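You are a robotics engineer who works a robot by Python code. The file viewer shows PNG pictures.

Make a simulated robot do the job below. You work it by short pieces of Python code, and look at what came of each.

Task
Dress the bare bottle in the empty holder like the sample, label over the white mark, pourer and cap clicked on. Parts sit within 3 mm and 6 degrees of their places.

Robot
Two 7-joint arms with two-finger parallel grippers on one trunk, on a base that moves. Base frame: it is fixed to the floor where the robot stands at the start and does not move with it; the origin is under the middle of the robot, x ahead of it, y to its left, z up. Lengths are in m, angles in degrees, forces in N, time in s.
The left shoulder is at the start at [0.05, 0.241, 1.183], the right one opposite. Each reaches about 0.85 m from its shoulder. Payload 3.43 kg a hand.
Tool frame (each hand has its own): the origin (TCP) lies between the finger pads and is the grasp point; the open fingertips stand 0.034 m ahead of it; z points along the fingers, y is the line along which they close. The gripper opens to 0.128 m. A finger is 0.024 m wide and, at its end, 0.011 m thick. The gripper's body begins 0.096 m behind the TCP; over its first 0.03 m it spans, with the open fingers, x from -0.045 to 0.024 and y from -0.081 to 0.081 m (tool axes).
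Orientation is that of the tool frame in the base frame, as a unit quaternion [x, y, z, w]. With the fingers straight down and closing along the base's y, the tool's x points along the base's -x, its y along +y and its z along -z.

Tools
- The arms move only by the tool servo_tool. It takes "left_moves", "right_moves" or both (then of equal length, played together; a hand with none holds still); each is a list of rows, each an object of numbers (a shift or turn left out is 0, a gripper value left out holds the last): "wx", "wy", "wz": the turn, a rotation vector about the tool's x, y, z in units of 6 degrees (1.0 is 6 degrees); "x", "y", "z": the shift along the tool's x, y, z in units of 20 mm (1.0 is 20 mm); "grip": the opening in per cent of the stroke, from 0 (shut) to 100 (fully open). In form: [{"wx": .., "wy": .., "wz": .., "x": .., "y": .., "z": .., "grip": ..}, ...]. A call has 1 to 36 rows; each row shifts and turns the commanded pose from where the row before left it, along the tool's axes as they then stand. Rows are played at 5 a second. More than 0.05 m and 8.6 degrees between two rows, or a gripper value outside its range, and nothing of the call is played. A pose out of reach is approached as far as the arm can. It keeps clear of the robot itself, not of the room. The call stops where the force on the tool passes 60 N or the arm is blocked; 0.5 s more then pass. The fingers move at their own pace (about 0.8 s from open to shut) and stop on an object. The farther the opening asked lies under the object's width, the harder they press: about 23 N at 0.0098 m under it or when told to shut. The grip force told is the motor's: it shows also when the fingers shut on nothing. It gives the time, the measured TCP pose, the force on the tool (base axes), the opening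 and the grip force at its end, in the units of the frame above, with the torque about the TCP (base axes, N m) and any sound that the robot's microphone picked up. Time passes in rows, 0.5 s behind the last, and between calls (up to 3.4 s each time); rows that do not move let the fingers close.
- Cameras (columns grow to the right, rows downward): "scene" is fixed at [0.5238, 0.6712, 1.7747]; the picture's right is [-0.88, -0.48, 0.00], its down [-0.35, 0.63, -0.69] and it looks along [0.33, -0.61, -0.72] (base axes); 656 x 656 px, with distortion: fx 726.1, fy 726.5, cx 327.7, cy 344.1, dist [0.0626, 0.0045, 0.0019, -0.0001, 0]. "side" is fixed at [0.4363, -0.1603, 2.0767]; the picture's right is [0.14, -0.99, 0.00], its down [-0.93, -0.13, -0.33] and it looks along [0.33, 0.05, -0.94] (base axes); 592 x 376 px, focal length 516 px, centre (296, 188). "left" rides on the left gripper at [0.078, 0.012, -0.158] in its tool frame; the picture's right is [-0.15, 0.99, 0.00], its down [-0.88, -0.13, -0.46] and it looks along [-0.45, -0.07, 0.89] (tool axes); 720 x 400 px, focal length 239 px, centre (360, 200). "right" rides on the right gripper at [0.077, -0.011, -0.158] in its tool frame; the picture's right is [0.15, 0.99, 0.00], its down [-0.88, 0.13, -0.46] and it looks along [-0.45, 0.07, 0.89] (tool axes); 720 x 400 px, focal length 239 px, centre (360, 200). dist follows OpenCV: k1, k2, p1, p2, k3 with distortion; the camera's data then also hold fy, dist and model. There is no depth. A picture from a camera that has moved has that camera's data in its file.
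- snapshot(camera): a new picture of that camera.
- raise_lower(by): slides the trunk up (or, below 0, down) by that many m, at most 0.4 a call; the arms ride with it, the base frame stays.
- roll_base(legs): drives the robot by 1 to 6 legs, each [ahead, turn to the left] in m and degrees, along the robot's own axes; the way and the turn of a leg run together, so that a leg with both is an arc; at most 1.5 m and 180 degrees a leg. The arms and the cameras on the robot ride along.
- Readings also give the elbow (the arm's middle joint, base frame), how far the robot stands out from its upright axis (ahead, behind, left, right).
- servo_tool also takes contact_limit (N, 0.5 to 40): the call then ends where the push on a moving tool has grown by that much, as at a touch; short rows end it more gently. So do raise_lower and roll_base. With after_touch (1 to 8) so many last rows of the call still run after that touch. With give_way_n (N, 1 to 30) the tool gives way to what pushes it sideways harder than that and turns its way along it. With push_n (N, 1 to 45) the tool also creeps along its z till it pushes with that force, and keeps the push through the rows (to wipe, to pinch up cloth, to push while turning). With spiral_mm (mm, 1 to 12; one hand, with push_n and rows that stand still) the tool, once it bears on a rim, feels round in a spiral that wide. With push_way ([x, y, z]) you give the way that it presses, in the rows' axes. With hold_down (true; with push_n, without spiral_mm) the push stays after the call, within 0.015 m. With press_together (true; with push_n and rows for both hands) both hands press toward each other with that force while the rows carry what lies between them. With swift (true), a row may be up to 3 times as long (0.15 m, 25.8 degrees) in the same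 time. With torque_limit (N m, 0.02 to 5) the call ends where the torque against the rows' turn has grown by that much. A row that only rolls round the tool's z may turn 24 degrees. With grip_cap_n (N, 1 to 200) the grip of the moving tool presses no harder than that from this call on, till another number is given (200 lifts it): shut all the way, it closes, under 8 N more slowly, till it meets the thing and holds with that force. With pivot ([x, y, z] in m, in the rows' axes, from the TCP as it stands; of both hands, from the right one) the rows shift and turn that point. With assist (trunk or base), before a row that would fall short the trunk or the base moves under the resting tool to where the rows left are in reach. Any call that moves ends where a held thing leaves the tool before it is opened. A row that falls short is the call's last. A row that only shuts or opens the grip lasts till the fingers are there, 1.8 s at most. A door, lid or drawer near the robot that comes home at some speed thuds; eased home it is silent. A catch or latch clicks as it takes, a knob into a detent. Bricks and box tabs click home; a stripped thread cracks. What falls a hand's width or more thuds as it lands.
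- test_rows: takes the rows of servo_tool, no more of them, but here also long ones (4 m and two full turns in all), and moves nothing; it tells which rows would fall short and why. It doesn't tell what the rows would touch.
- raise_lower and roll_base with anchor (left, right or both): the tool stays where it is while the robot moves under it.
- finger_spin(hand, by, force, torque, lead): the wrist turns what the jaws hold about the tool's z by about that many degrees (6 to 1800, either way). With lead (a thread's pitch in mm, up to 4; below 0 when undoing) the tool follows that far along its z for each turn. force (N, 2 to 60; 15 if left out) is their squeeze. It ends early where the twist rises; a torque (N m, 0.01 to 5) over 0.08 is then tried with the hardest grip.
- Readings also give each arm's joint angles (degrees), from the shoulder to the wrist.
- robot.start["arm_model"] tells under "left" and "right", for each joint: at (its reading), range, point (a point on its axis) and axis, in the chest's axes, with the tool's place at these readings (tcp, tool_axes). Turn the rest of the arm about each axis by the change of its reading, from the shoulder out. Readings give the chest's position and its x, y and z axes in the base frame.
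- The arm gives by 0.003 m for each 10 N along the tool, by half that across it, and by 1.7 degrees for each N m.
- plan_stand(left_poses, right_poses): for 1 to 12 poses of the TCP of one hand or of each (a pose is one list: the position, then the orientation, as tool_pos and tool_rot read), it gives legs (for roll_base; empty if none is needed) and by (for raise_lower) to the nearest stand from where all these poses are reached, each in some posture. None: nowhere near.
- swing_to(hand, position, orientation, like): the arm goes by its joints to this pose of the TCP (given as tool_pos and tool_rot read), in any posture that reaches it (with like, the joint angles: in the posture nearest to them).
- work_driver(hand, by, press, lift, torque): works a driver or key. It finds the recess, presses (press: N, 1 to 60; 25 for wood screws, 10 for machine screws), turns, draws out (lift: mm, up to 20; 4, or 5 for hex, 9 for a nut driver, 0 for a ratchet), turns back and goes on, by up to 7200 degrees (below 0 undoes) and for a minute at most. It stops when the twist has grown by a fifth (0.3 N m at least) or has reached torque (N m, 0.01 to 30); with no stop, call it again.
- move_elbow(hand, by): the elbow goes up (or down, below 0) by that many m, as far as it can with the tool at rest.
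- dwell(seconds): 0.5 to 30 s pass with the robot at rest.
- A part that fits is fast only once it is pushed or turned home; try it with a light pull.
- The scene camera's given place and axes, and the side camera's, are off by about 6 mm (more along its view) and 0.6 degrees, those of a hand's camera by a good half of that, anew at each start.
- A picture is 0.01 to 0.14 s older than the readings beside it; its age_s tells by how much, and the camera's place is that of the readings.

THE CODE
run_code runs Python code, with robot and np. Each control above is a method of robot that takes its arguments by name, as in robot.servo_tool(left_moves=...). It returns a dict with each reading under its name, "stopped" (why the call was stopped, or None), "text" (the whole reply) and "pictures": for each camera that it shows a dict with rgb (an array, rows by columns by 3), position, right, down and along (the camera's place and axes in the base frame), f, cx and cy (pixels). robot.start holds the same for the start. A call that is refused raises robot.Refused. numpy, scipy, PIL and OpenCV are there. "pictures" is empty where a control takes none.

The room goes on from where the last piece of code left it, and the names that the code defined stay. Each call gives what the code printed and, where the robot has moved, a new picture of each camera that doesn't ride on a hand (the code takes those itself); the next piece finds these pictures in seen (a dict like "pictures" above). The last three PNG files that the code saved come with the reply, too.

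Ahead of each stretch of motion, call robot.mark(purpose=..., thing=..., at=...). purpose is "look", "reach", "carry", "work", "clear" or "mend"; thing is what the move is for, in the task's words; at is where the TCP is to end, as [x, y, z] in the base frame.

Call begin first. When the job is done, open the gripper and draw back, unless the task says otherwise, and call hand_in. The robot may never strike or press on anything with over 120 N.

Request:
begin()

```text
The code runs in /workdir/runs/start0.
t: 0.0
left_tool_pos: [0.426, 0.1095, 1.1958]
left_tool_rot: [0.0, 1.0, 0.0, -0.001]
left_force: [-0.4, -0.1, -0.2]
left_torque: [0.01, -0.01, 0.02]
left_grip_width: 0.1279
left_grasp_force: 0.0
left_joint angles: [121.3, 26.5, -87.1, 87.1, -61.8, 107.3, -114.2]
left_elbow: [0.2941, 0.3609, 1.3333]
right_tool_pos: [0.3213, -0.1895, 1.121]
right_tool_rot: [0.001, 1.0, 0.001, 0.0]
right_force: [-0.5, 0.1, 0.7]
right_torque: [0.02, 0.0, 0.0]
right_grip_width: 0.1281
right_grasp_force: 0.1
right_joint angles: [103.3, 48.4, -67.9, 123.1, -63.6, 110.8, -98.6]
right_elbow: [0.2648, -0.461, 1.2398]
trunk travel left (down, up): [-0.354, 0.047]
robot x, y, heading: [-0.003, 0.0029, 0.1]
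stands out: [0.472, 0.28, 0.424, 0.528]
chest position: [0.0001, 0.0001, 1.1833]
chest axes: [[1.0, 0.0, 0.0], [0.0, 1.0, 0.0], [0.0, 0.0, 1.0]]
at 0 s; pictures: scene, side
```

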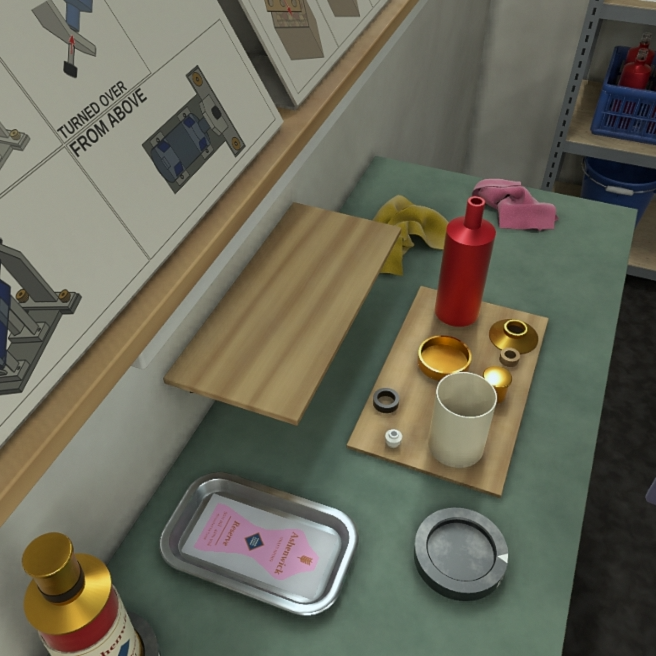

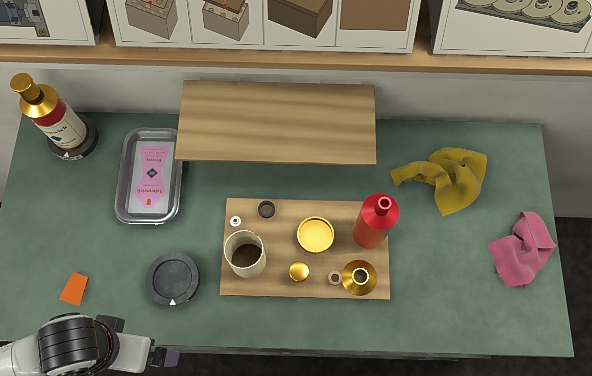

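```python
from PIL import Image
import cv2, time
print(robot.start.keys())
print(robot.start['arm_model'])
P=robot.start['pictures']
for k,v in P.items():
    print(k,{a:(b if a!='rgb' else b.shape) for a,b in v.items()})
def save(img,name,box=None,s=1):
    im=Image.fromarray(img)
    if box: im=im.crop(box)
    if s!=1: im=im.resize((int(im.width*s),int(im.height*s)),Image.LANCZOS)
    im.save(name)
save(P['scene']['rgb'],'a.png',(330,180,580,510),4)
save(P['side']['rgb'],'b.png',(200,170,420,310),6)
save(P['side']['rgb'],'c.png',(0,60,220,320),5)
```

```text
dict_keys(['stopped', 'text', 't', 'left_tool_pos', 'left_tool_rot', 'left_force', 'left_torque', 'left_grip_width', 'left_grasp_force', 'left_joint angles', 'left_elbow', 'right_tool_pos', 'right_tool_rot', 'right_force', 'right_torque', 'right_grip_width', 'right_grasp_force', 'right_joint angles', 'right_elbow', 'trunk travel left (down, up)', 'robot x, y, heading', 'stands out', 'chest position', 'chest axes', 'pictures', 'arm_model'])
{'left': {'at': [121.31, 26.49, -87.06, 87.14, -61.82, 107.3, -114.18], 'range': [[-66.0, 170.0], [-23.0, 147.0], [-147.0, 147.0], [2.0, 144.0], [-164.0, 164.0], [-115.0, 115.0], [-172.0, 172.0]], 'point': [[0.05, 0.1767, 0.0], [0.05, 0.2411, 0.0], [0.1211, 0.2826, 0.0433], [0.2941, 0.3616, 0.1497], [0.3466, 0.2878, 0.1873], [0.4265, 0.1102, 0.2482], [0.4265, 0.1102, 0.1932]], 'axis': [[0.0, -1.0, 0.0], [-0.5197, 0.0, 0.8543], [-0.7646, -0.4461, -0.4652], [0.5386, -0.0459, -0.8413], [-0.3916, 0.8705, -0.2982], [0.912, 0.4103, 0.0001], [-0.0005, 0.0007, 1.0]], 'slides': [False, False, False, False, False, False, False], 'tcp': [0.4266, 0.1101, 0.0122], 'tool_axes': [[-1.0, -0.0008, -0.0005], [-0.0008, 1.0, -0.0007], [0.0005, -0.0007, -1.0]]}, 'right': {'at': [103.32, 48.42, -67.95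, 123.06, -63.62, 110.82, -98.58], 'range': [[-66.0, 170.0], [-23.0, 147.0], [-147.0, 147.0], [2.0, 144.0], [-164.0, 164.0], [-115.0, 115.0], [-172.0, 172.0]], 'point': [[0.05, -0.1768, 0.0], [0.05, -0.2412, 0.0], [0.1101, -0.3107, 0.0142], [0.262, -0.4607, 0.0579], [0.2927, -0.3779, 0.1004], [0.3214, -0.1895, 0.1732], [0.3214, -0.1894, 0.1182]], 'axis': [[0.0, -1.0, 0.0], [0.2304, 0.0, -0.9731], [0.6459, -0.748, 0.1529], [-0.4869, -0.2492, 0.8372], [0.1405, 0.9236, 0.3567], [-0.9887, 0.1502, 0.0005], [-0.0003, 0.0013, -1.0]], 'slides': [False, False, False, False, False, False, False], 'tcp': [0.3213, -0.1892, -0.0628], 'tool_axes': [[-1.0, 0.001, 0.0003], [0.001, 1.0, 0.0013], [-0.0003, 0.0013, -1.0]]}}
scene {'position': array([0.5238, 0.6712, 1.7747]), 'right': array([-0.8772, -0.4802,  0.    ]), 'down': array([-0.3454,  0.631 , -0.6947]), 'along': array([ 0.3336, -0.6094, -0.7193]), 'f': 726.1, 'cx': 327.7, 'cy': 344.1, 'fy': 726.5, 'dist': array([ 0.0626,  0.0045,  0.0019, -0.0001,  0.    ]), 'model': 'radial', 'age_s': 0.036, 'rgb': (656, 656, 3)}
right {'position': array([ 0.2425, -0.2012,  1.2783]), 'right': array([-0.1451,  0.9894,  0.0013]), 'down': array([0.8809, 0.1285, 0.4555]), 'along': array([ 0.4505,  0.0673, -0.8902]), 'f': 239.3, 'cx': 360.0, 'cy': 200.0, 'age_s': 0.036, 'rgb': (400, 720, 3)}
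left {'position': array([0.3484, 0.1214, 1.3533]), 'right': array([ 1.451e-01,  9.894e-01, -4.000e-04]), 'down': array([ 0.88  , -0.1289,  0.4571]), 'along': array([ 0.4522, -0.0668, -0.8894]), 'f': 239.3, 'cx': 360.0, 'cy': 200.0, 'age_s': 0.03, 'rgb': (400, 720, 3)}
side {'position': array([ 0.4363, -0.1603,  2.0767]), 'right': array([ 0.1417, -0.9899,  0.    ]), 'down': array([-0.9342, -0.1337, -0.3309]), 'along': array([ 0.3275,  0.0469, -0.9437]), 'f': 515.7, 'cx': 296.0, 'cy': 188.0, 'age_s': 0.056, 'rgb': (376, 592, 3)}
at 0 s; pictures: a.png, b.png, c.png
```

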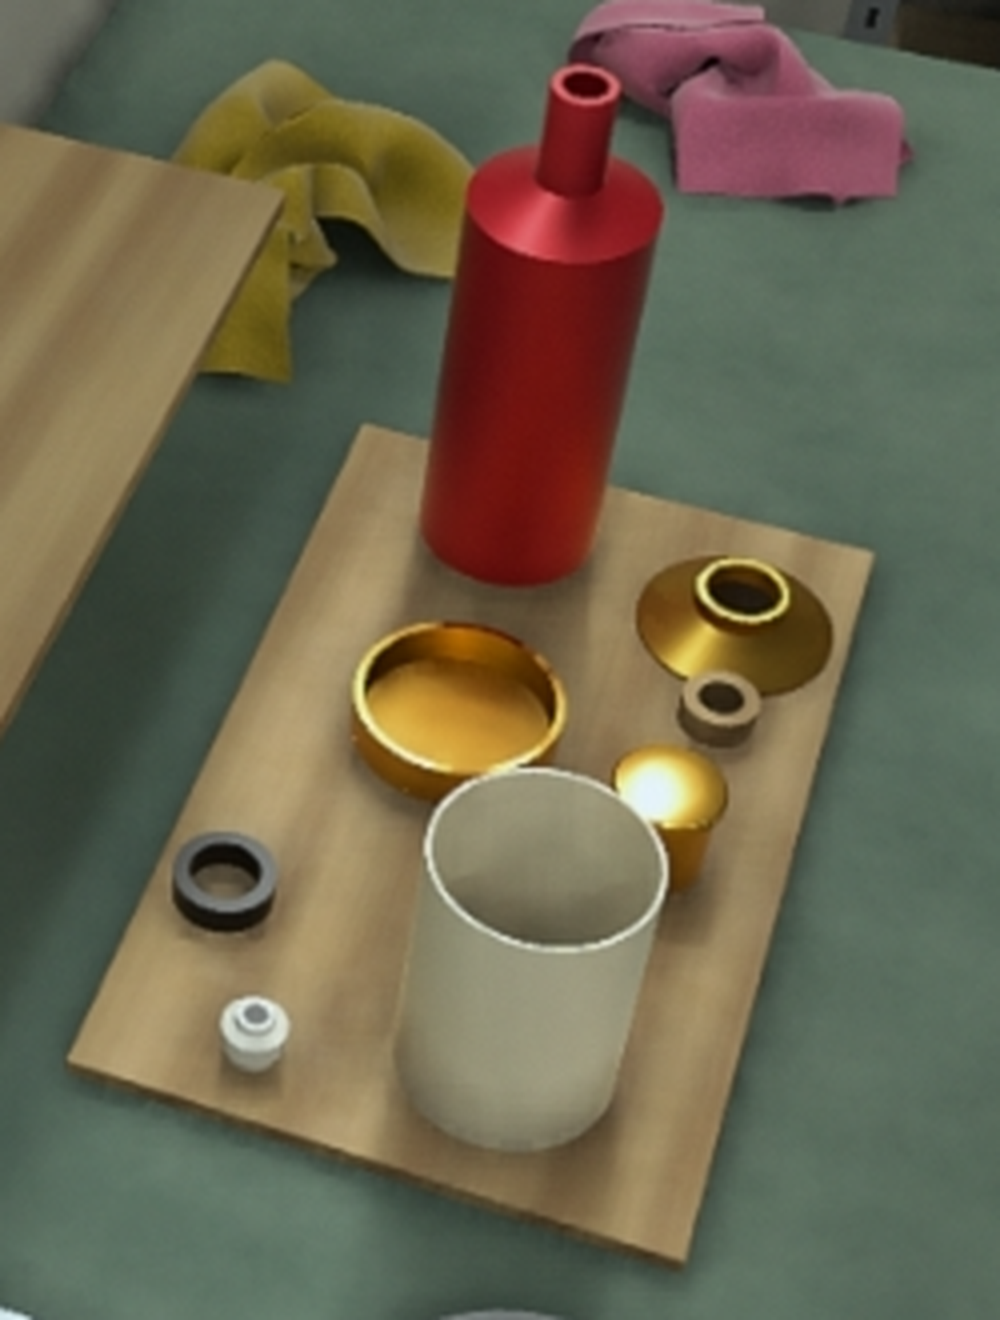

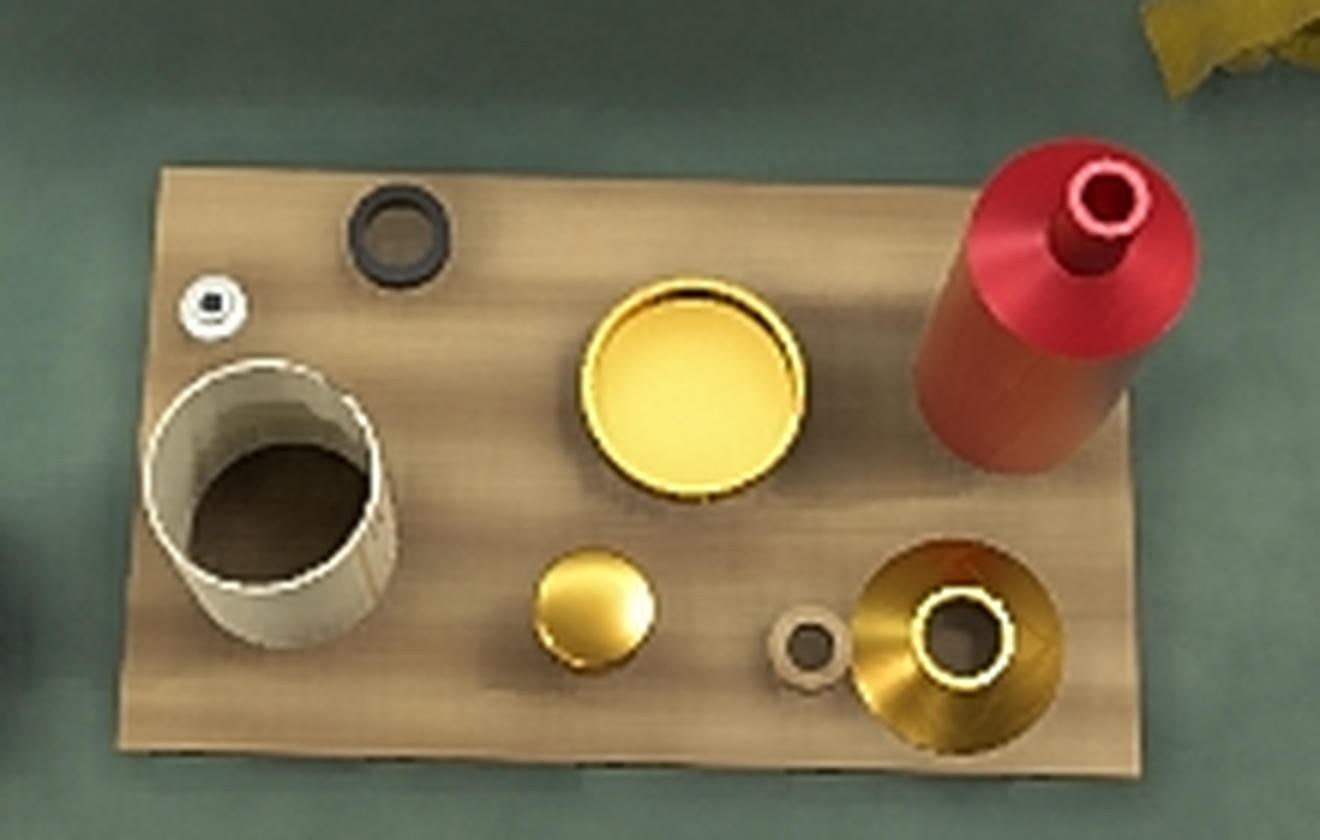

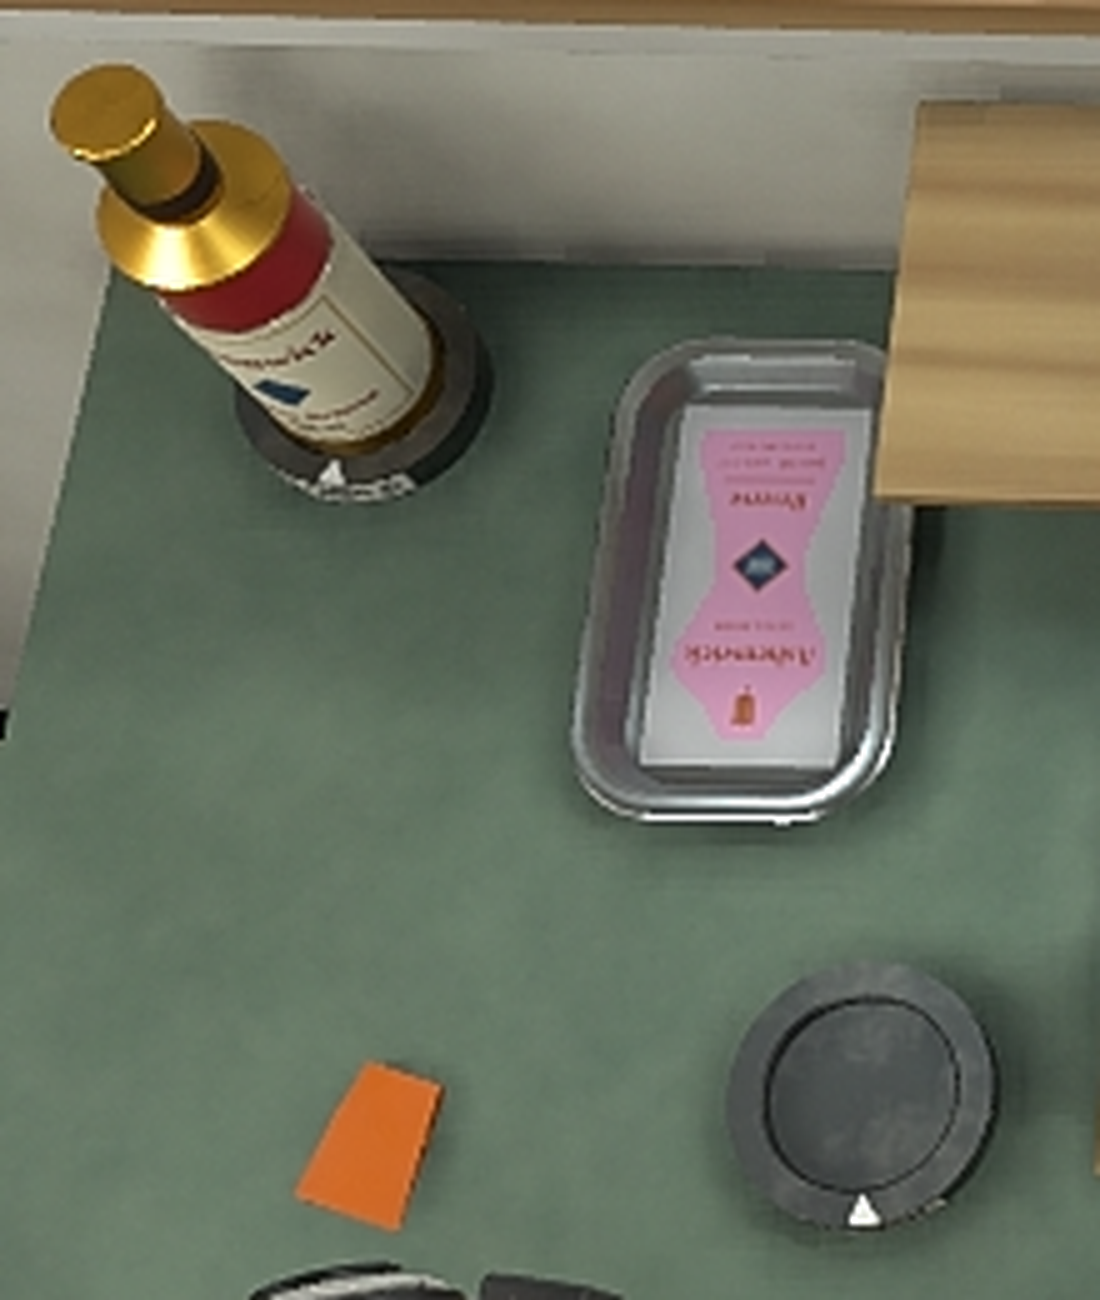

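```python
save(P['left']['rgb'],'a.png',None,2)
save(P['right']['rgb'],'b.png',None,2)
save(P['scene']['rgb'],'c.png',(0,456,380,656),4)
```

```text
at 0 s; pictures: a.png, b.png, c.png
```

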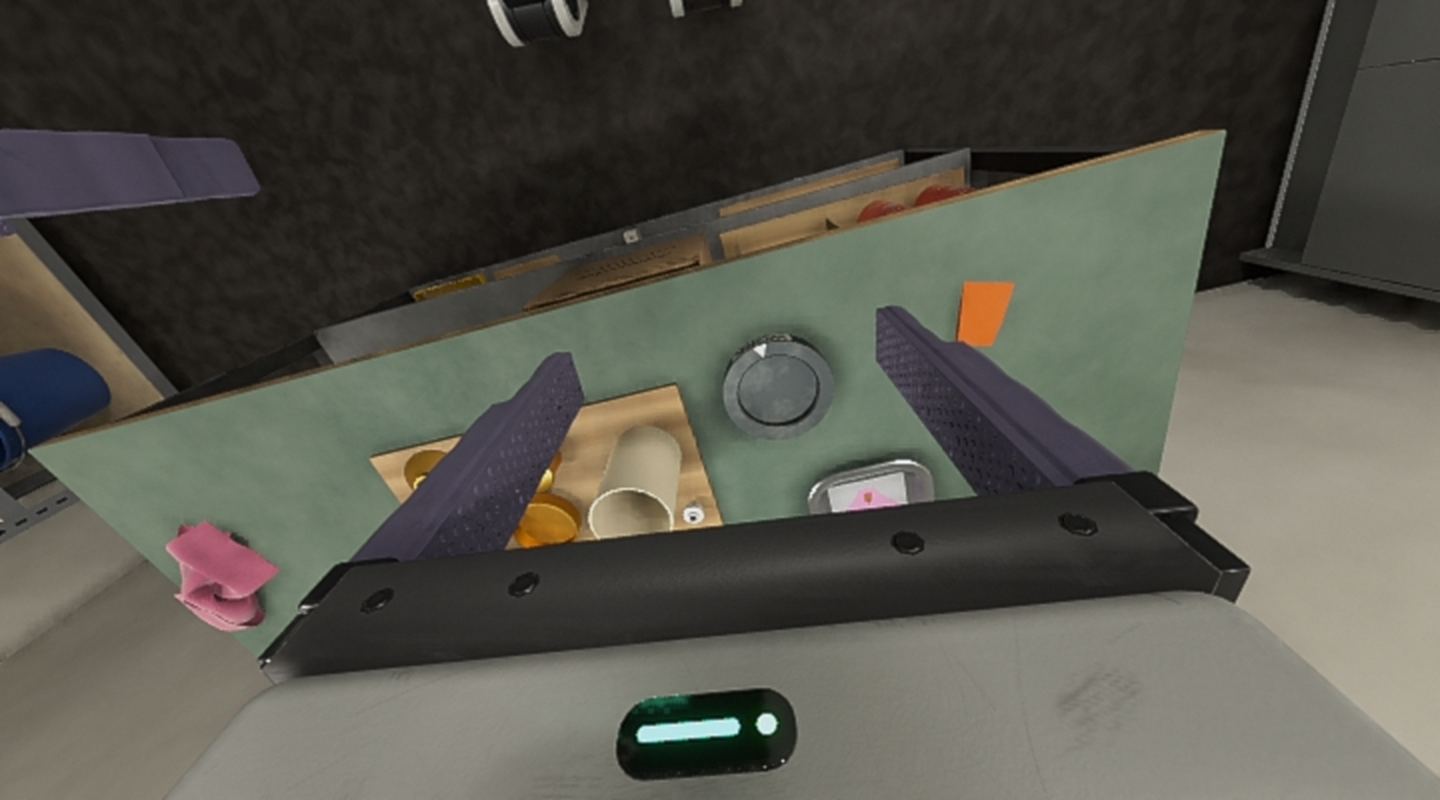

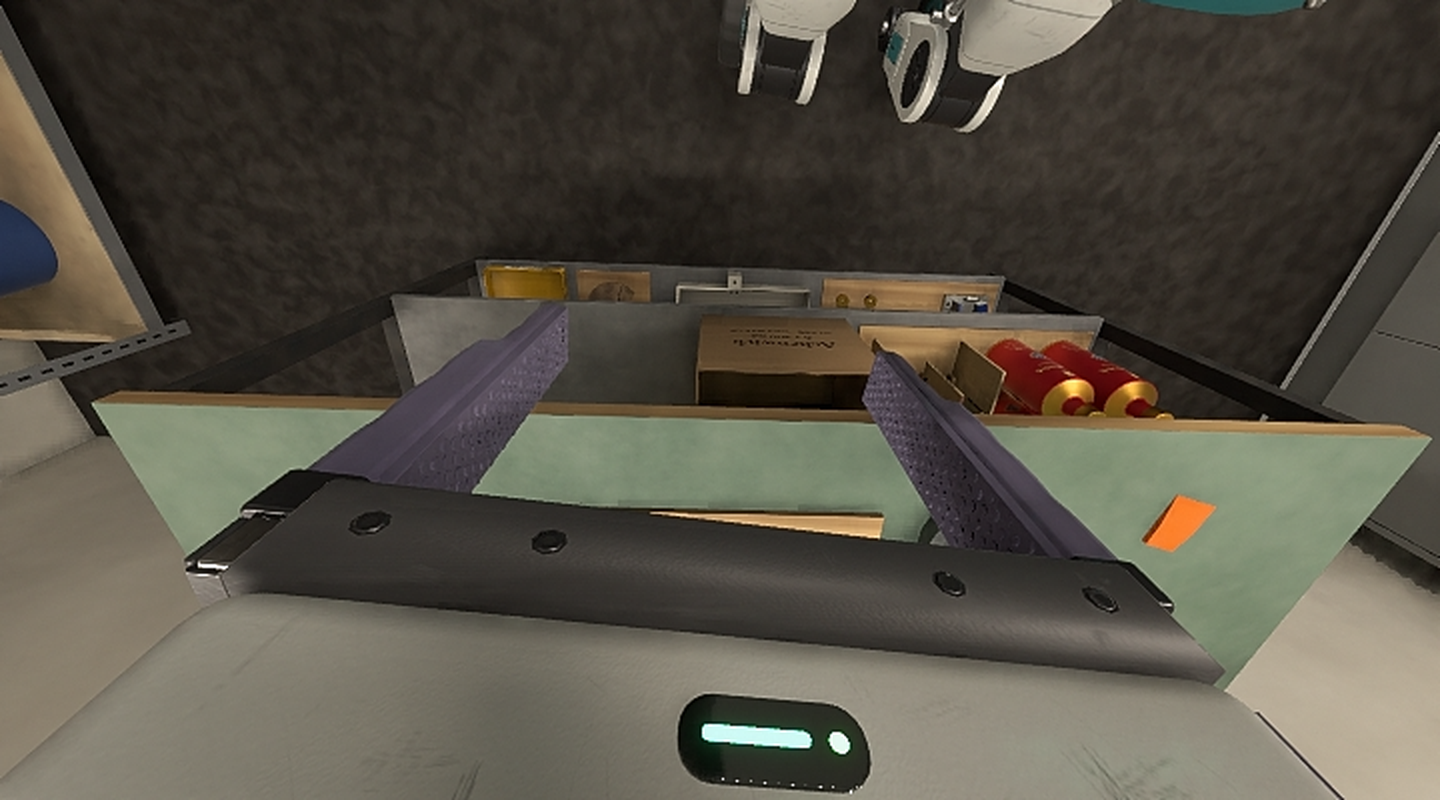

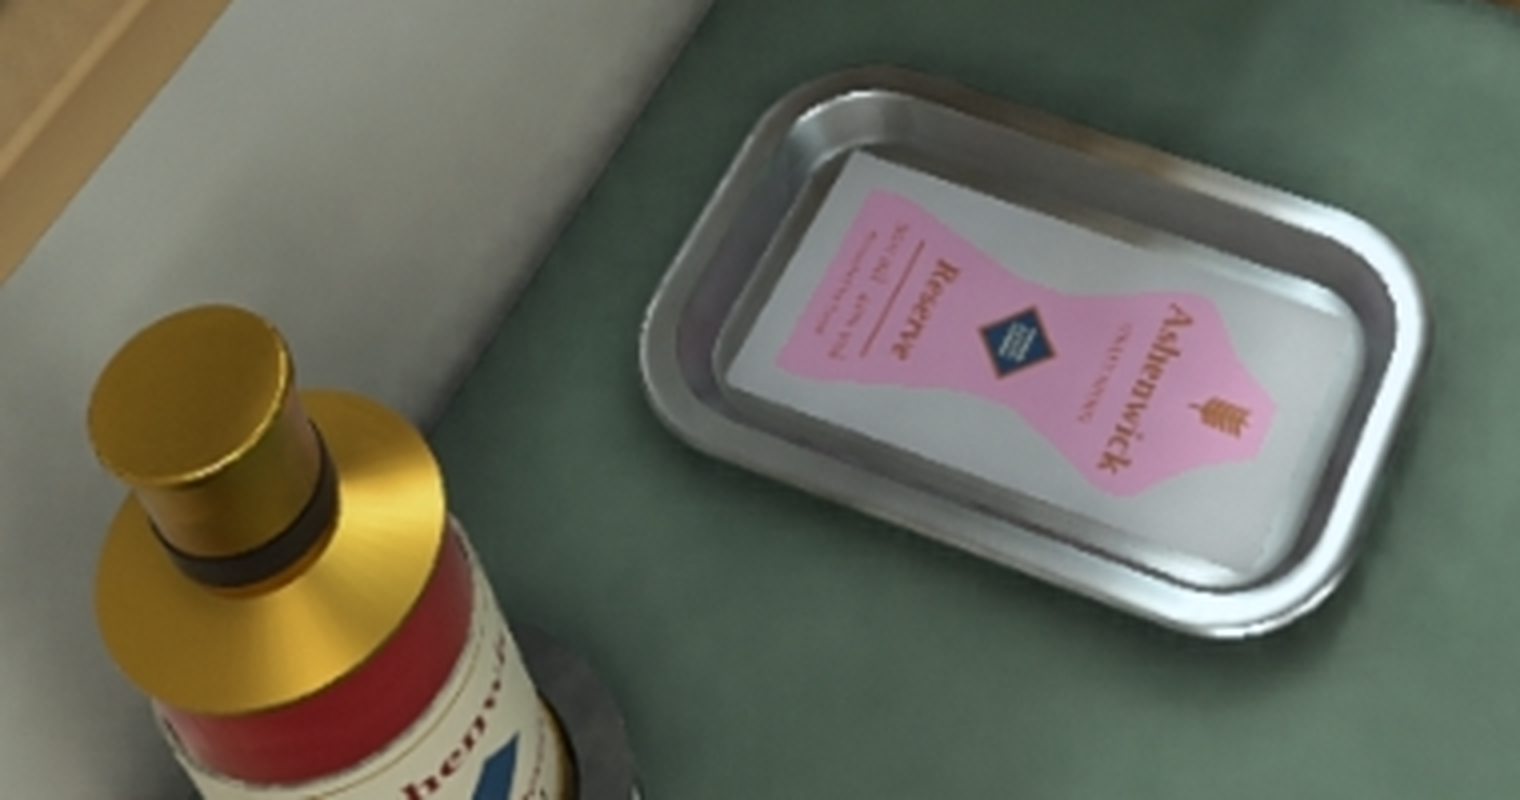

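```python
from scipy.spatial.transform import Rotation as Rot
from scipy.optimize import least_squares
np.set_printoptions(precision=4,suppress=True,linewidth=150)
def camR(c):
    M=np.array([c['right'],c['down'],c['along']]); u,s,vt=np.linalg.svd(M); return u@vt
def K(c): return np.array([[c['f'],0,c['cx']],[0,c.get('fy',c['f']),c['cy']],[0,0,1.]])
def D(c): return np.array(c.get('dist',np.zeros(5)),float)
# pixel coords: continuous, (0,0) is the corner of the picture
def proj(c,X):
    X=np.atleast_2d(X); Y=(X-c['position'])@camR(c).T
    x=Y[:,0]/Y[:,2]; y=Y[:,1]/Y[:,2]; k1,k2,p1,p2,k3=D(c); r2=x*x+y*y
    g=1+k1*r2+k2*r2*r2+k3*r2**3
    xd=x*g+2*p1*x*y+p2*(r2+2*x*x); yd=y*g+p1*(r2+2*y*y)+2*p2*x*y
    return np.c_[c['f']*xd+c['cx'],c.get('fy',c['f'])*yd+c['cy']]
def ray(c,uv):
    p=cv2.undistortPoints(np.array(uv,float).reshape(-1,1,2),K(c),D(c)).reshape(-1,2)
    d=np.c_[p,np.ones(len(p))]@camR(c); d/=np.linalg.norm(d,axis=1)[:,None]
    return d
def onz(c,uv,z):
    d=ray(c,uv); t=(z-c['position'][2])/d[:,2]; return np.squeeze(c['position']+d*t[:,None])
def tri(obs):
    A=np.zeros((3,3));b=np.zeros(3)
    for c,uv in obs:
        d=ray(c,uv)[0];M=np.eye(3)-np.outer(d,d);A+=M;b+=M@c['position']
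    X=np.linalg.solve(A,b)
    return X,[np.round(proj(c,X)[0]-uv,1) for c,uv in obs]
sc,sd,L0,R0=P['scene'],P['side'],P['left'],P['right']
a=lambda x,y:(330+x/4,180+y/4); b=lambda x,y:(200+x/6,170+y/6); c_=lambda x,y:(x/5,60+y/5)
pts={'bd_nr':[(sc,a(874,553)),(sd,b(1140,775)),(L0,(370/2,458/2))],
'bd_nl':[(sc,a(686,1263)),(sd,b(118,748)),(L0,(677/2,385/2))],
'bd_fl':[(sc,a(68,1059)),(sd,b(162,167))],
'bottle_top':[(sc,a(585,85)),(sd,b(1108,198))],
'cone_top':[(sc,a(742,591)),(sd,b(963,637))],
'cork':[(sc,a(720,697)),(sd,b(811,645))],
'cup':[(sc,a(459,700)),(sd,b(694,385))],
'cap':[(sc,a(671,786)),(sd,b(595,607))],
'sleeve':[(sc,a(547,859)),(sd,b(262,475)),(L0,(632/2,514/2))],
'ring':[(sc,a(225,868)),(sd,b(399,234))],
'pourer':[(sc,a(256,1013)),(sd,b(211,302)),(L0,(693/2,517/2))],
'holder':[(sc,(461,549)),(sd,c_(861,1093)),(L0,(778/2,389/2))],
'samplecap':[(sc,(190/4,456+395/4)),(sd,c_(107,112))],
'diamond':[(sc,(1018/4,456+342/4)),(sd,c_(761,566))],
'shelf_nl':[(sc,(298,420)),(sd,(175.5,159))],
'shelf_nr':[(sc,(401,227)),(sd,(376,163))],
'shelf_fl':[(sc,(164,379)),(sd,(184,80.5))],
}
for k,o in pts.items(): print(k,*tri(o))
```

```text
bd_nr [ 0.6231 -0.3583  0.8541] [array([4.1, 1.5]), array([ 1.2, -1.5]), array([1.8, 1.1])]
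bd_nl [0.5768 0.0388 0.8535] [array([2.7, 1.3]), array([ 0.8, -1.4]), array([0.6, 0.2])]
bd_fl [0.8156 0.0677 0.8535] [array([2.6, 1.6]), array([ 0.2, -1.9])]
bottle_top [ 0.776  -0.291   1.0976] [array([3.2, 1.9]), array([ 0.3, -2.9])]
cone_top [ 0.6648 -0.2801  0.8777] [array([3.1, 1.6]), array([ 0.4, -2.6])]
cork [ 0.6542 -0.2226  0.8697] [array([2.9, 1.5]), array([ 0.4, -2.3])]
cup [ 0.7497 -0.1638  0.8738] [array([2.7, 1.5]), array([ 0.3, -2.1])]
cap [ 0.6514 -0.1377  0.8987] [array([2.8, 1.5]), array([ 0.4, -2.2])]
sleeve [ 0.6666 -0.0153  0.9689] [array([3.3, 3.3]), array([ 1.6, -0.8]), array([1., 2.])]
ring [ 0.7975 -0.0363  0.8687] [array([3.1, 1.9]), array([ 0.3, -2.4])]
pourer [0.7537 0.03   0.8779] [array([3.2, 1.9]), array([ 1.4, -1.4]), array([1.2, 0.6])]
holder [0.5958 0.1535 0.8634] [array([3.1, 2.5]), array([ 1.3, -1. ]), array([0.8, 1. ])]
samplecap [0.923  0.4959 1.1233] [array([3.4, 2.1]), array([-0.1, -1.8])]
diamond [0.8557 0.271  0.8454] [array([2.5, 1.7]), array([ 0.2, -1.6])]
shelf_nl [0.8395 0.1686 1.0139] [array([2.7, 1.8]), array([ 0.2, -1.9])]
shelf_nr [ 0.8935 -0.2748  1.0161] [array([2.6, 1.7]), array([ 0.2, -2.4])]
shelf_fl [1.0401 0.1939 1.0112] [array([2.7, 1.9]), array([-0.1, -1.9])]
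at 0 s; pictures: none, as the robot has not moved
```

```python
print('edge side',onz(sd,[(200,347),(400,352),(573,356),(541,124),(22,113)],0.845))
print('edge R',onz(R0,[(95/2,404/2),(700/2,419/2),(1430/2,437/2)],0.845))
print('edge L',onz(L0,[(28/2,449/2),(1226/2,131/2)],0.845))
print('lower shelf corner',tri([(R0,(1103/2,317/2)),(L0,(970/2,149/2))]))
print('lowest shelf corner',tri([(R0,(1004/2,277/2)),(L0,(904/2,150/2))]))
print('latch',tri([(R0,(735/2,283/2)),(L0,(631/2,236/2))]))
print('wheel',onz(R0,[(775/2,100/2),(940/2,128/2)],0.08),onz(L0,[(540/2,42/2),(705/2,14/2)],0.08))
def Rdown(yaw,tilt=0):
    # fingers down; yaw about base z; tilt>0 leans the fingers to point ahead
    return Rot.from_euler('z',yaw,degrees=True)*Rot.from_euler('y',180-tilt,degrees=True)
def pose(p,R): return list(map(float,p))+list(map(float,R.as_quat()))
rp=[pose([0.75,-0.164,0.89],Rdown(7)),pose([0.596,0.153,0.89],Rdown(7)),pose([0.776,-0.291,1.08],Rdown(7)),pose([0.596,0.153,1.16],Rdown(7)),pose([0.665,-0.28,0.9],Rdown(7)),pose([0.7975,-0.036,0.89],Rdown(7)),pose([0.754,0.03,0.9],Rdown(7))]
r=robot.plan_stand(right_poses=rp);print(r['text'])
s1=robot.snapshot(camera='side');print(s1['text']);print(np.abs(s1['pictures']['side']['rgb'].astype(int)-sd['rgb']).mean())
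save(sd['rgb'],'a.png',(0,65,110,170),10)
save(sd['rgb'],'b.png',(215,220,280,290),14)
save(sc['rgb'],'c.png',(370,360,520,480),8)
```

```text
edge side [[ 0.4518  0.0634  0.845 ]
 [ 0.5056 -0.3896  0.845 ]
 [ 0.5526 -0.7792  0.845 ]
 [ 1.1333 -0.7154  0.845 ]
 [ 0.9701  0.6543  0.845 ]]
edge R [[ 0.5583 -0.7982  0.845 ]
 [ 0.4867 -0.1858  0.845 ]
 [ 0.3966  0.5836  0.845 ]]
edge L [[ 0.5491 -0.7905  0.845 ]
 [ 0.3976  0.5876  0.845 ]]
lower shelf corner (array([0.4058, 0.5573, 0.4013]), [array([ 0.3, -0.3]), array([-0.2,  0.4])])
lowest shelf corner (array([0.4081, 0.5621, 0.0442]), [array([ 0.6, -0.7]), array([-0.3,  0.9])])
latch (array([ 0.4991, -0.1222,  0.1348]), [array([ 0.8, -1.3]), array([-0.3,  1.5])])
wheel [[ 0.1219 -0.0989  0.08  ]
 [ 0.1206  0.2673  0.08  ]] [[ 0.0788 -0.2328  0.08  ]
 [ 0.0831  0.1277  0.08  ]]
legs: [[0.15, 0.0], [0.0, 30.0]]
by: 0.0
taken
0.8110504121142419
at 0 s; pictures: scene, side, a.png, b.png, c.png
```

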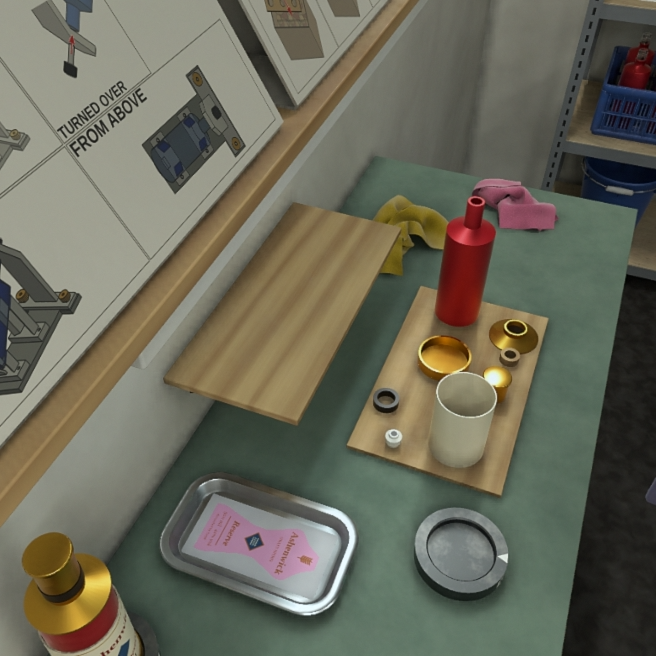

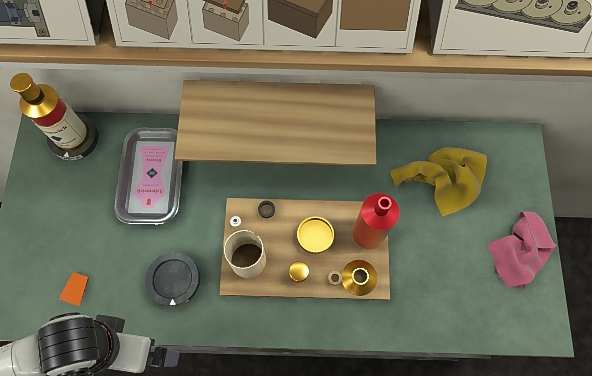

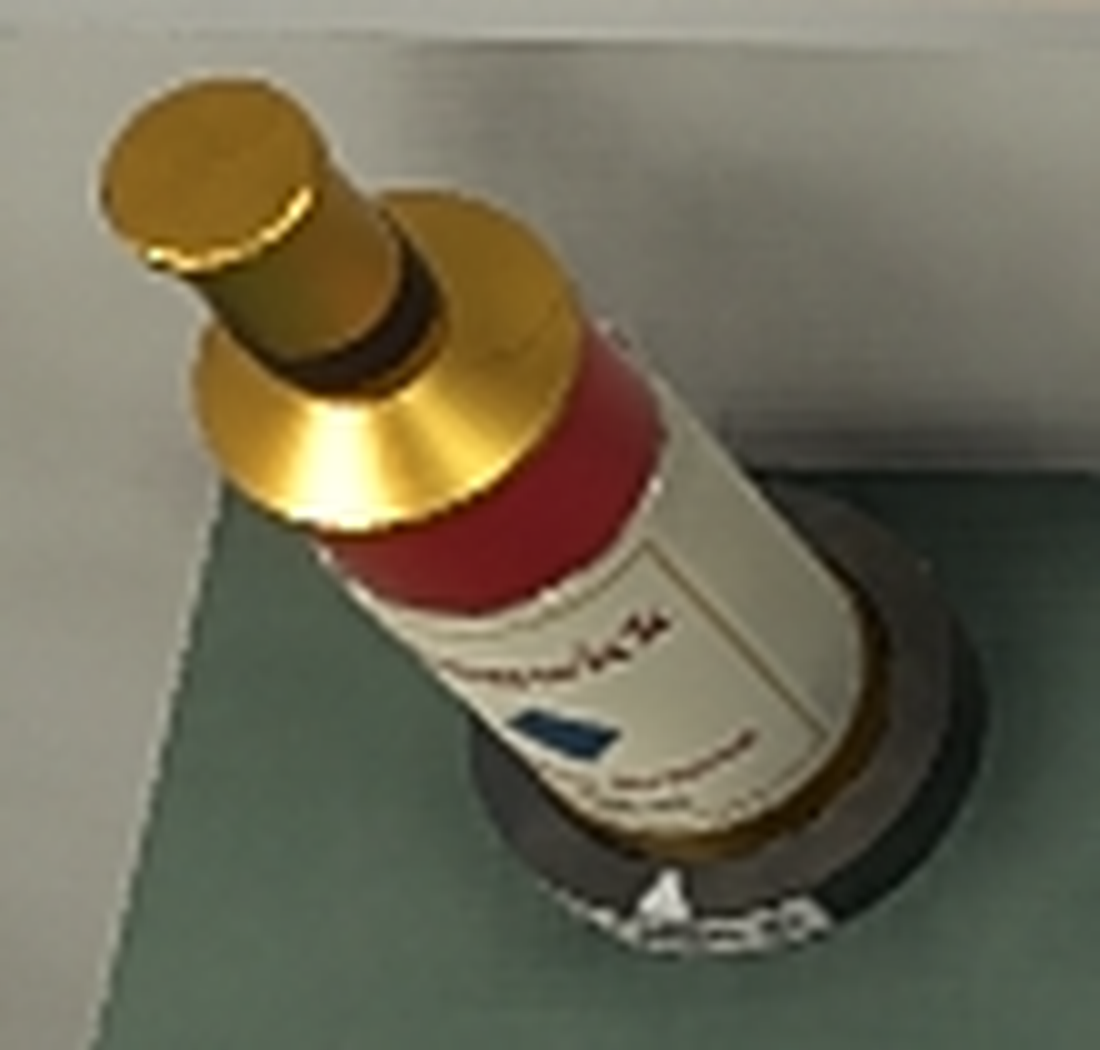

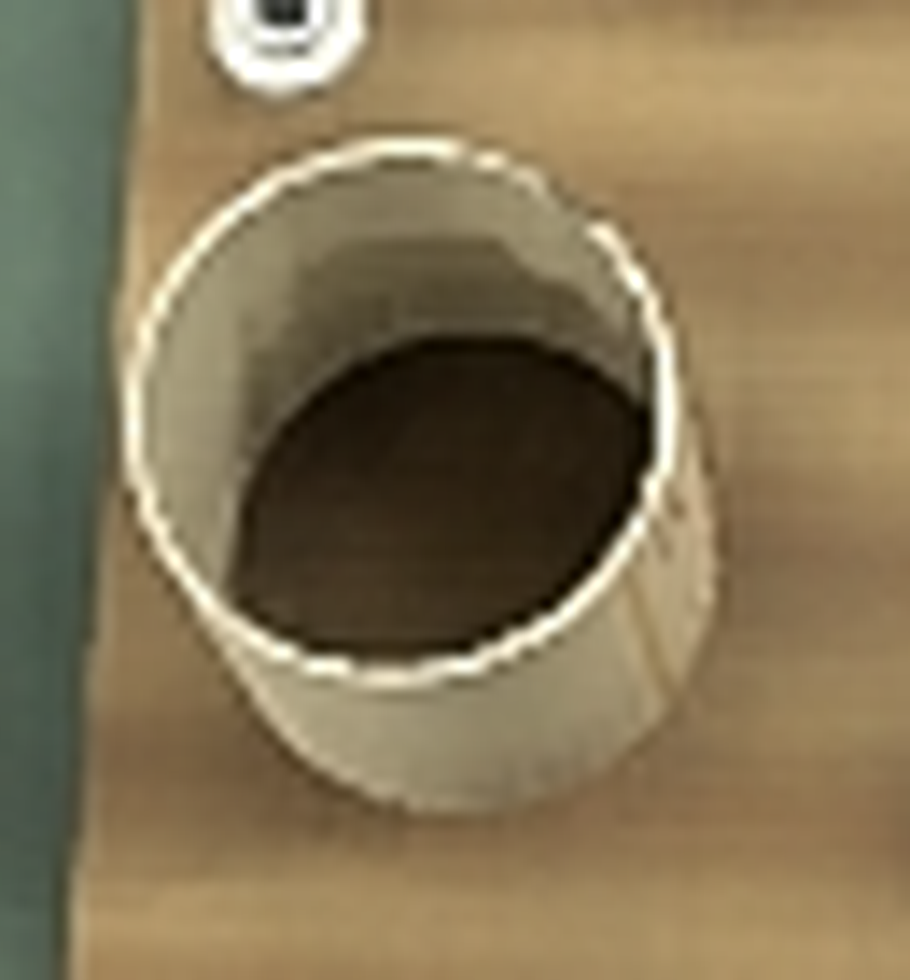

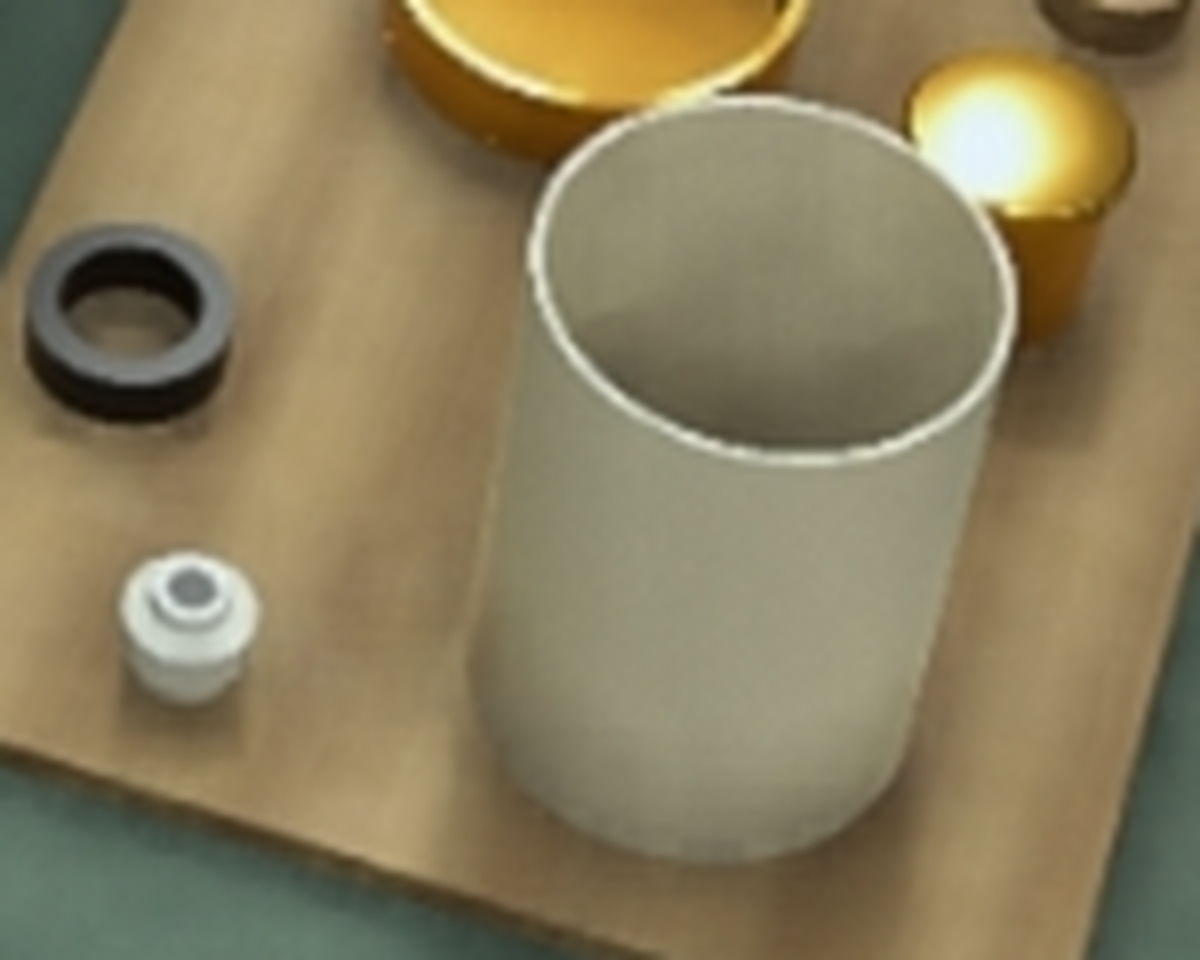

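```python
AM=robot.start['arm_model']
def fk(h,q,full=False):
    m=AM[h];R=np.eye(3);t=np.zeros(3);pts=[]
    for i in range(7):
        p=np.array(m['point'][i]);ax=np.array(m['axis'][i]);ax=ax/np.linalg.norm(ax)
        pts.append(R@p+t)
        Ri=Rot.from_rotvec(ax*np.radians(q[i]-m['at'][i])).as_matrix()
        t=t+R@(p-Ri@p);R=R@Ri
    out=(R@np.array(m['tcp'])+t,R@np.array(m['tool_axes']).T)
    return out+(pts,) if full else out
def ik(h,p,R,base,q0=None,cz=1.1833,w=0.00005):
    B=Rot.from_euler('z',base[2],degrees=True)
    pl=B.inv().apply(np.array(p)-[base[0],base[1],cz]);Rl=(B.inv()*R).as_matrix()
    rg=np.array(AM[h]['range']);q0=np.array(AM[h]['at'] if q0 is None else q0,float)
    def f(q):
        a,b=fk(h,q);return np.r_[a-pl,0.2*Rot.from_matrix(b@Rl.T).as_rotvec(),w*(q-q0)]
    s=least_squares(f,np.clip(q0,rg[:,0]+3.1,rg[:,1]-3.1),bounds=(rg[:,0]+3,rg[:,1]-3),x_scale=50)
    return s.x,np.linalg.norm(f(s.x)[:6])
for base in [(0.198,0.026,15),(0.21,0.015,7)]:
    print(base)
    for n,p,y in [('cup',[0.75,-0.164,0.895],-30),('hold',[0.596,0.153,0.895],15),('bot',[0.776,-0.291,1.09],7),('hold hi',[0.596,0.153,1.15],15),('sleeve',[0.667,-0.015,0.99],110),('sleeve hi',[0.596,0.153,1.26],-13),('sleeve hi',[0.596,0.153,1.26],10),('sleeve',[0.667,-0.015,0.99],133),('cone',[0.665,-0.28,0.905],7),('ring',[0.7975,-0.036,0.89],7),('pourer',[0.754,0.03,0.9],7)]:
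        q,e=ik('right',p,Rdown(y),base);print(n,y,q.round(0),round(e,4))
base=(0.198,0.026,15)
for p,yaw,tilt in [([0.50,0.36,1.02],-20,80),([0.52,0.38,1.02],-25,85),([0.50,0.36,1.04],-30,75),([0.56,0.38,1.02],-30,90)]:
    R=Rdown(yaw,tilt)
    for roll in (0,180):
        RR=R*Rot.from_euler('z',roll,degrees=True)
        q,e=ik('left',p,RR,base,q0=[20,40,-20,120,0,0,0]);print(p,yaw,tilt,roll,'tool x',RR.as_matrix()[:,0].round(2),q.round(0),round(e,4))
```

```text
(0.198, 0.026, 15)
cup -30 [ 80.  57. -86.  94. -96.  86. -98.] 0.0
hold 15 [ 83.  10. -91.  92. -97.  88. -98.] 0.0
bot 7 [ 101.   64.  -79.   78.  -89.  111. -157.] 0.0001
hold hi 15 [ 109.    6.  -77.   80.  -73.  108. -101.] 0.0001
sleeve 110 [ 140.   20. -144.  129.  -93.   42. -169.] 0.0899
sleeve hi -13 [128.   1. -85.  60. -58. 112. -85.] 0.0002
sleeve hi 10 [ 127.    1.  -85.   60.  -58.  112. -108.] 0.0002
sleeve 133 [ 140.   16. -144.  135. -109.   42. -169.] 0.1182
cone 7 [  81.   84.  -88.  113.  -94.   84. -142.] 0.0001
ring 7 [  83.   32.  -89.   72.  -95.   85. -132.] 0.0001
pourer 7 [  84.   26.  -89.   78.  -95.   87. -121.] 0.0001
(0.21, 0.015, 7)
cup -30 [ 82.  43. -87.  88. -96.  87. -98.] 0.0
hold 15 [  84.   -3.  -93.   83.  -95.   87. -102.] 0.0001
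bot 7 [ 101.   51.  -81.   74.  -88.  109. -156.] 0.0001
hold hi 15 [ 111.   -6.  -77.   70.  -74.  107. -107.] 0.0001
sleeve 110 [ 142.    7. -144.  125.  -92.   30. -169.] 0.0937
sleeve hi -13 [129. -12. -84.  48. -58. 112. -92.] 0.0003
sleeve hi 10 [ 129.  -12.  -84.   48.  -58.  112. -115.] 0.0003
sleeve 133 [ 143.    3. -144.  130. -110.   29. -169.] 0.1149
cone 7 [  81.   70.  -87.  110.  -95.   86. -140.] 0.0001
ring 7 [  84.   18.  -91.   62.  -94.   85. -136.] 0.0001
pourer 7 [  85.   12.  -91.   68.  -94.   86. -124.] 0.0001
[0.5, 0.36, 1.02] -20 80 0 tool x [-0.16  0.06 -0.98] [  6. 109. -55. 141. -93. -38. 162.] 0.0079
[0.5, 0.36, 1.02] -20 80 180 tool x [ 0.16 -0.06  0.98] [-48.  45.  31. 141. -80.  24. -47.] 0.0079
[0.52, 0.38, 1.02] -25 85 0 tool x [-0.08  0.04 -1.  ] [ 18. 103. -62. 133.  71.  35.  -2.] 0.0002
[0.52, 0.38, 1.02] -25 85 180 tool x [ 0.08 -0.04  1.  ] [-40.  46.  28. 133. -64.  28. -63.] 0.0001
[0.5, 0.36, 1.04] -30 75 0 tool x [-0.22  0.13 -0.97] [ 32. 112. -65. 140.  53.  20.  22.] 0.0001
[0.5, 0.36, 1.04] -30 75 180 tool x [ 0.22 -0.13  0.97] [-39.  48.  38. 140. -78.  42. -40.] 0.0001
[0.56, 0.38, 1.02] -30 90 0 tool x [ 0. -0. -1.] [  6.  93. -44. 123.  56.  33.  12.] 0.0001
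[0.56, 0.38, 1.02] -30 90 180 tool x [-0.  0.  1.] [-25.  48.  16. 123. -52.  31. -75.] 0.0001
at 0 s; pictures: none, as the robot has not moved
```

```python
VIEWS=[]   # every picture with the tool pose it was taken from
def keep(name,c,st,tag):
    v=dict(c);v['name']=name;v['tag']=tag
    if name in('left','right'):
        v['tp']=np.array(st[name+'_tool_pos']);v['tR']=Rot.from_quat(st[name+'_tool_rot']);v['w']=st[name+'_grip_width']
    VIEWS.append(v);return v
for k in P: keep(k,P[k],robot.start,'start')
ST=robot.start
def snap(name,tag):
    s=robot.snapshot(camera=name);return keep(name,s['pictures'][name],ST,tag)
def V(name,tag): return [v for v in VIEWS if v['name']==name and v['tag']==tag][-1]
robot.mark(purpose='reach',thing='base cup',at=[0.75,-0.164,0.895])
ST=robot.roll_base(legs=[[0.19,20]]);print(ST['text'])
save(snap('left','drv')['rgb'],'a.png',None,2);save(snap('right','drv')['rgb'],'b.png',None,2)
```

```text
t: 3.5
left_tool_pos: [0.5402, 0.2692, 1.195]
left_tool_rot: [-0.159, 0.987, 0.0, 0.0]
left_force: [0.4, 0.6, -0.8]
left_torque: [0.04, 0.02, -0.01]
left_grip_width: 0.1279
left_grasp_force: 0.1
left_joint angles: [121.2, 26.7, -87.0, 87.3, -61.9, 107.3, -114.3]
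left_elbow: [0.331, 0.4643, 1.3328]
right_tool_pos: [0.5319, -0.0496, 1.12]
right_tool_rot: [-0.158, 0.988, 0.001, -0.001]
right_force: [-0.2, -0.9, 0.6]
right_torque: [0.02, -0.01, 0.01]
right_grip_width: 0.1281
right_grasp_force: 0.1
right_joint angles: [103.3, 48.2, -68.0, 122.9, -63.7, 110.8, -98.6]
right_elbow: [0.5615, -0.3268, 1.2381]
trunk travel left (down, up): [-0.354, 0.047]
robot x, y, heading: [0.1689, 0.0316, 18.2]
stands out: [0.472, 0.28, 0.425, 0.527]
chest position: [0.1681, 0.0289, 1.1845]
chest axes: [[0.95, 0.3123, -0.0006], [-0.3123, 0.95, -0.0001], [0.0005, 0.0003, 1.0]]
stops so far: 1
stopped in leg 1: the robot was blocked (base on something outside, ahead, 0.06 m up); the commanded pose is now the measured one
at 4 s; pictures: scene, side, a.png, b.png
```

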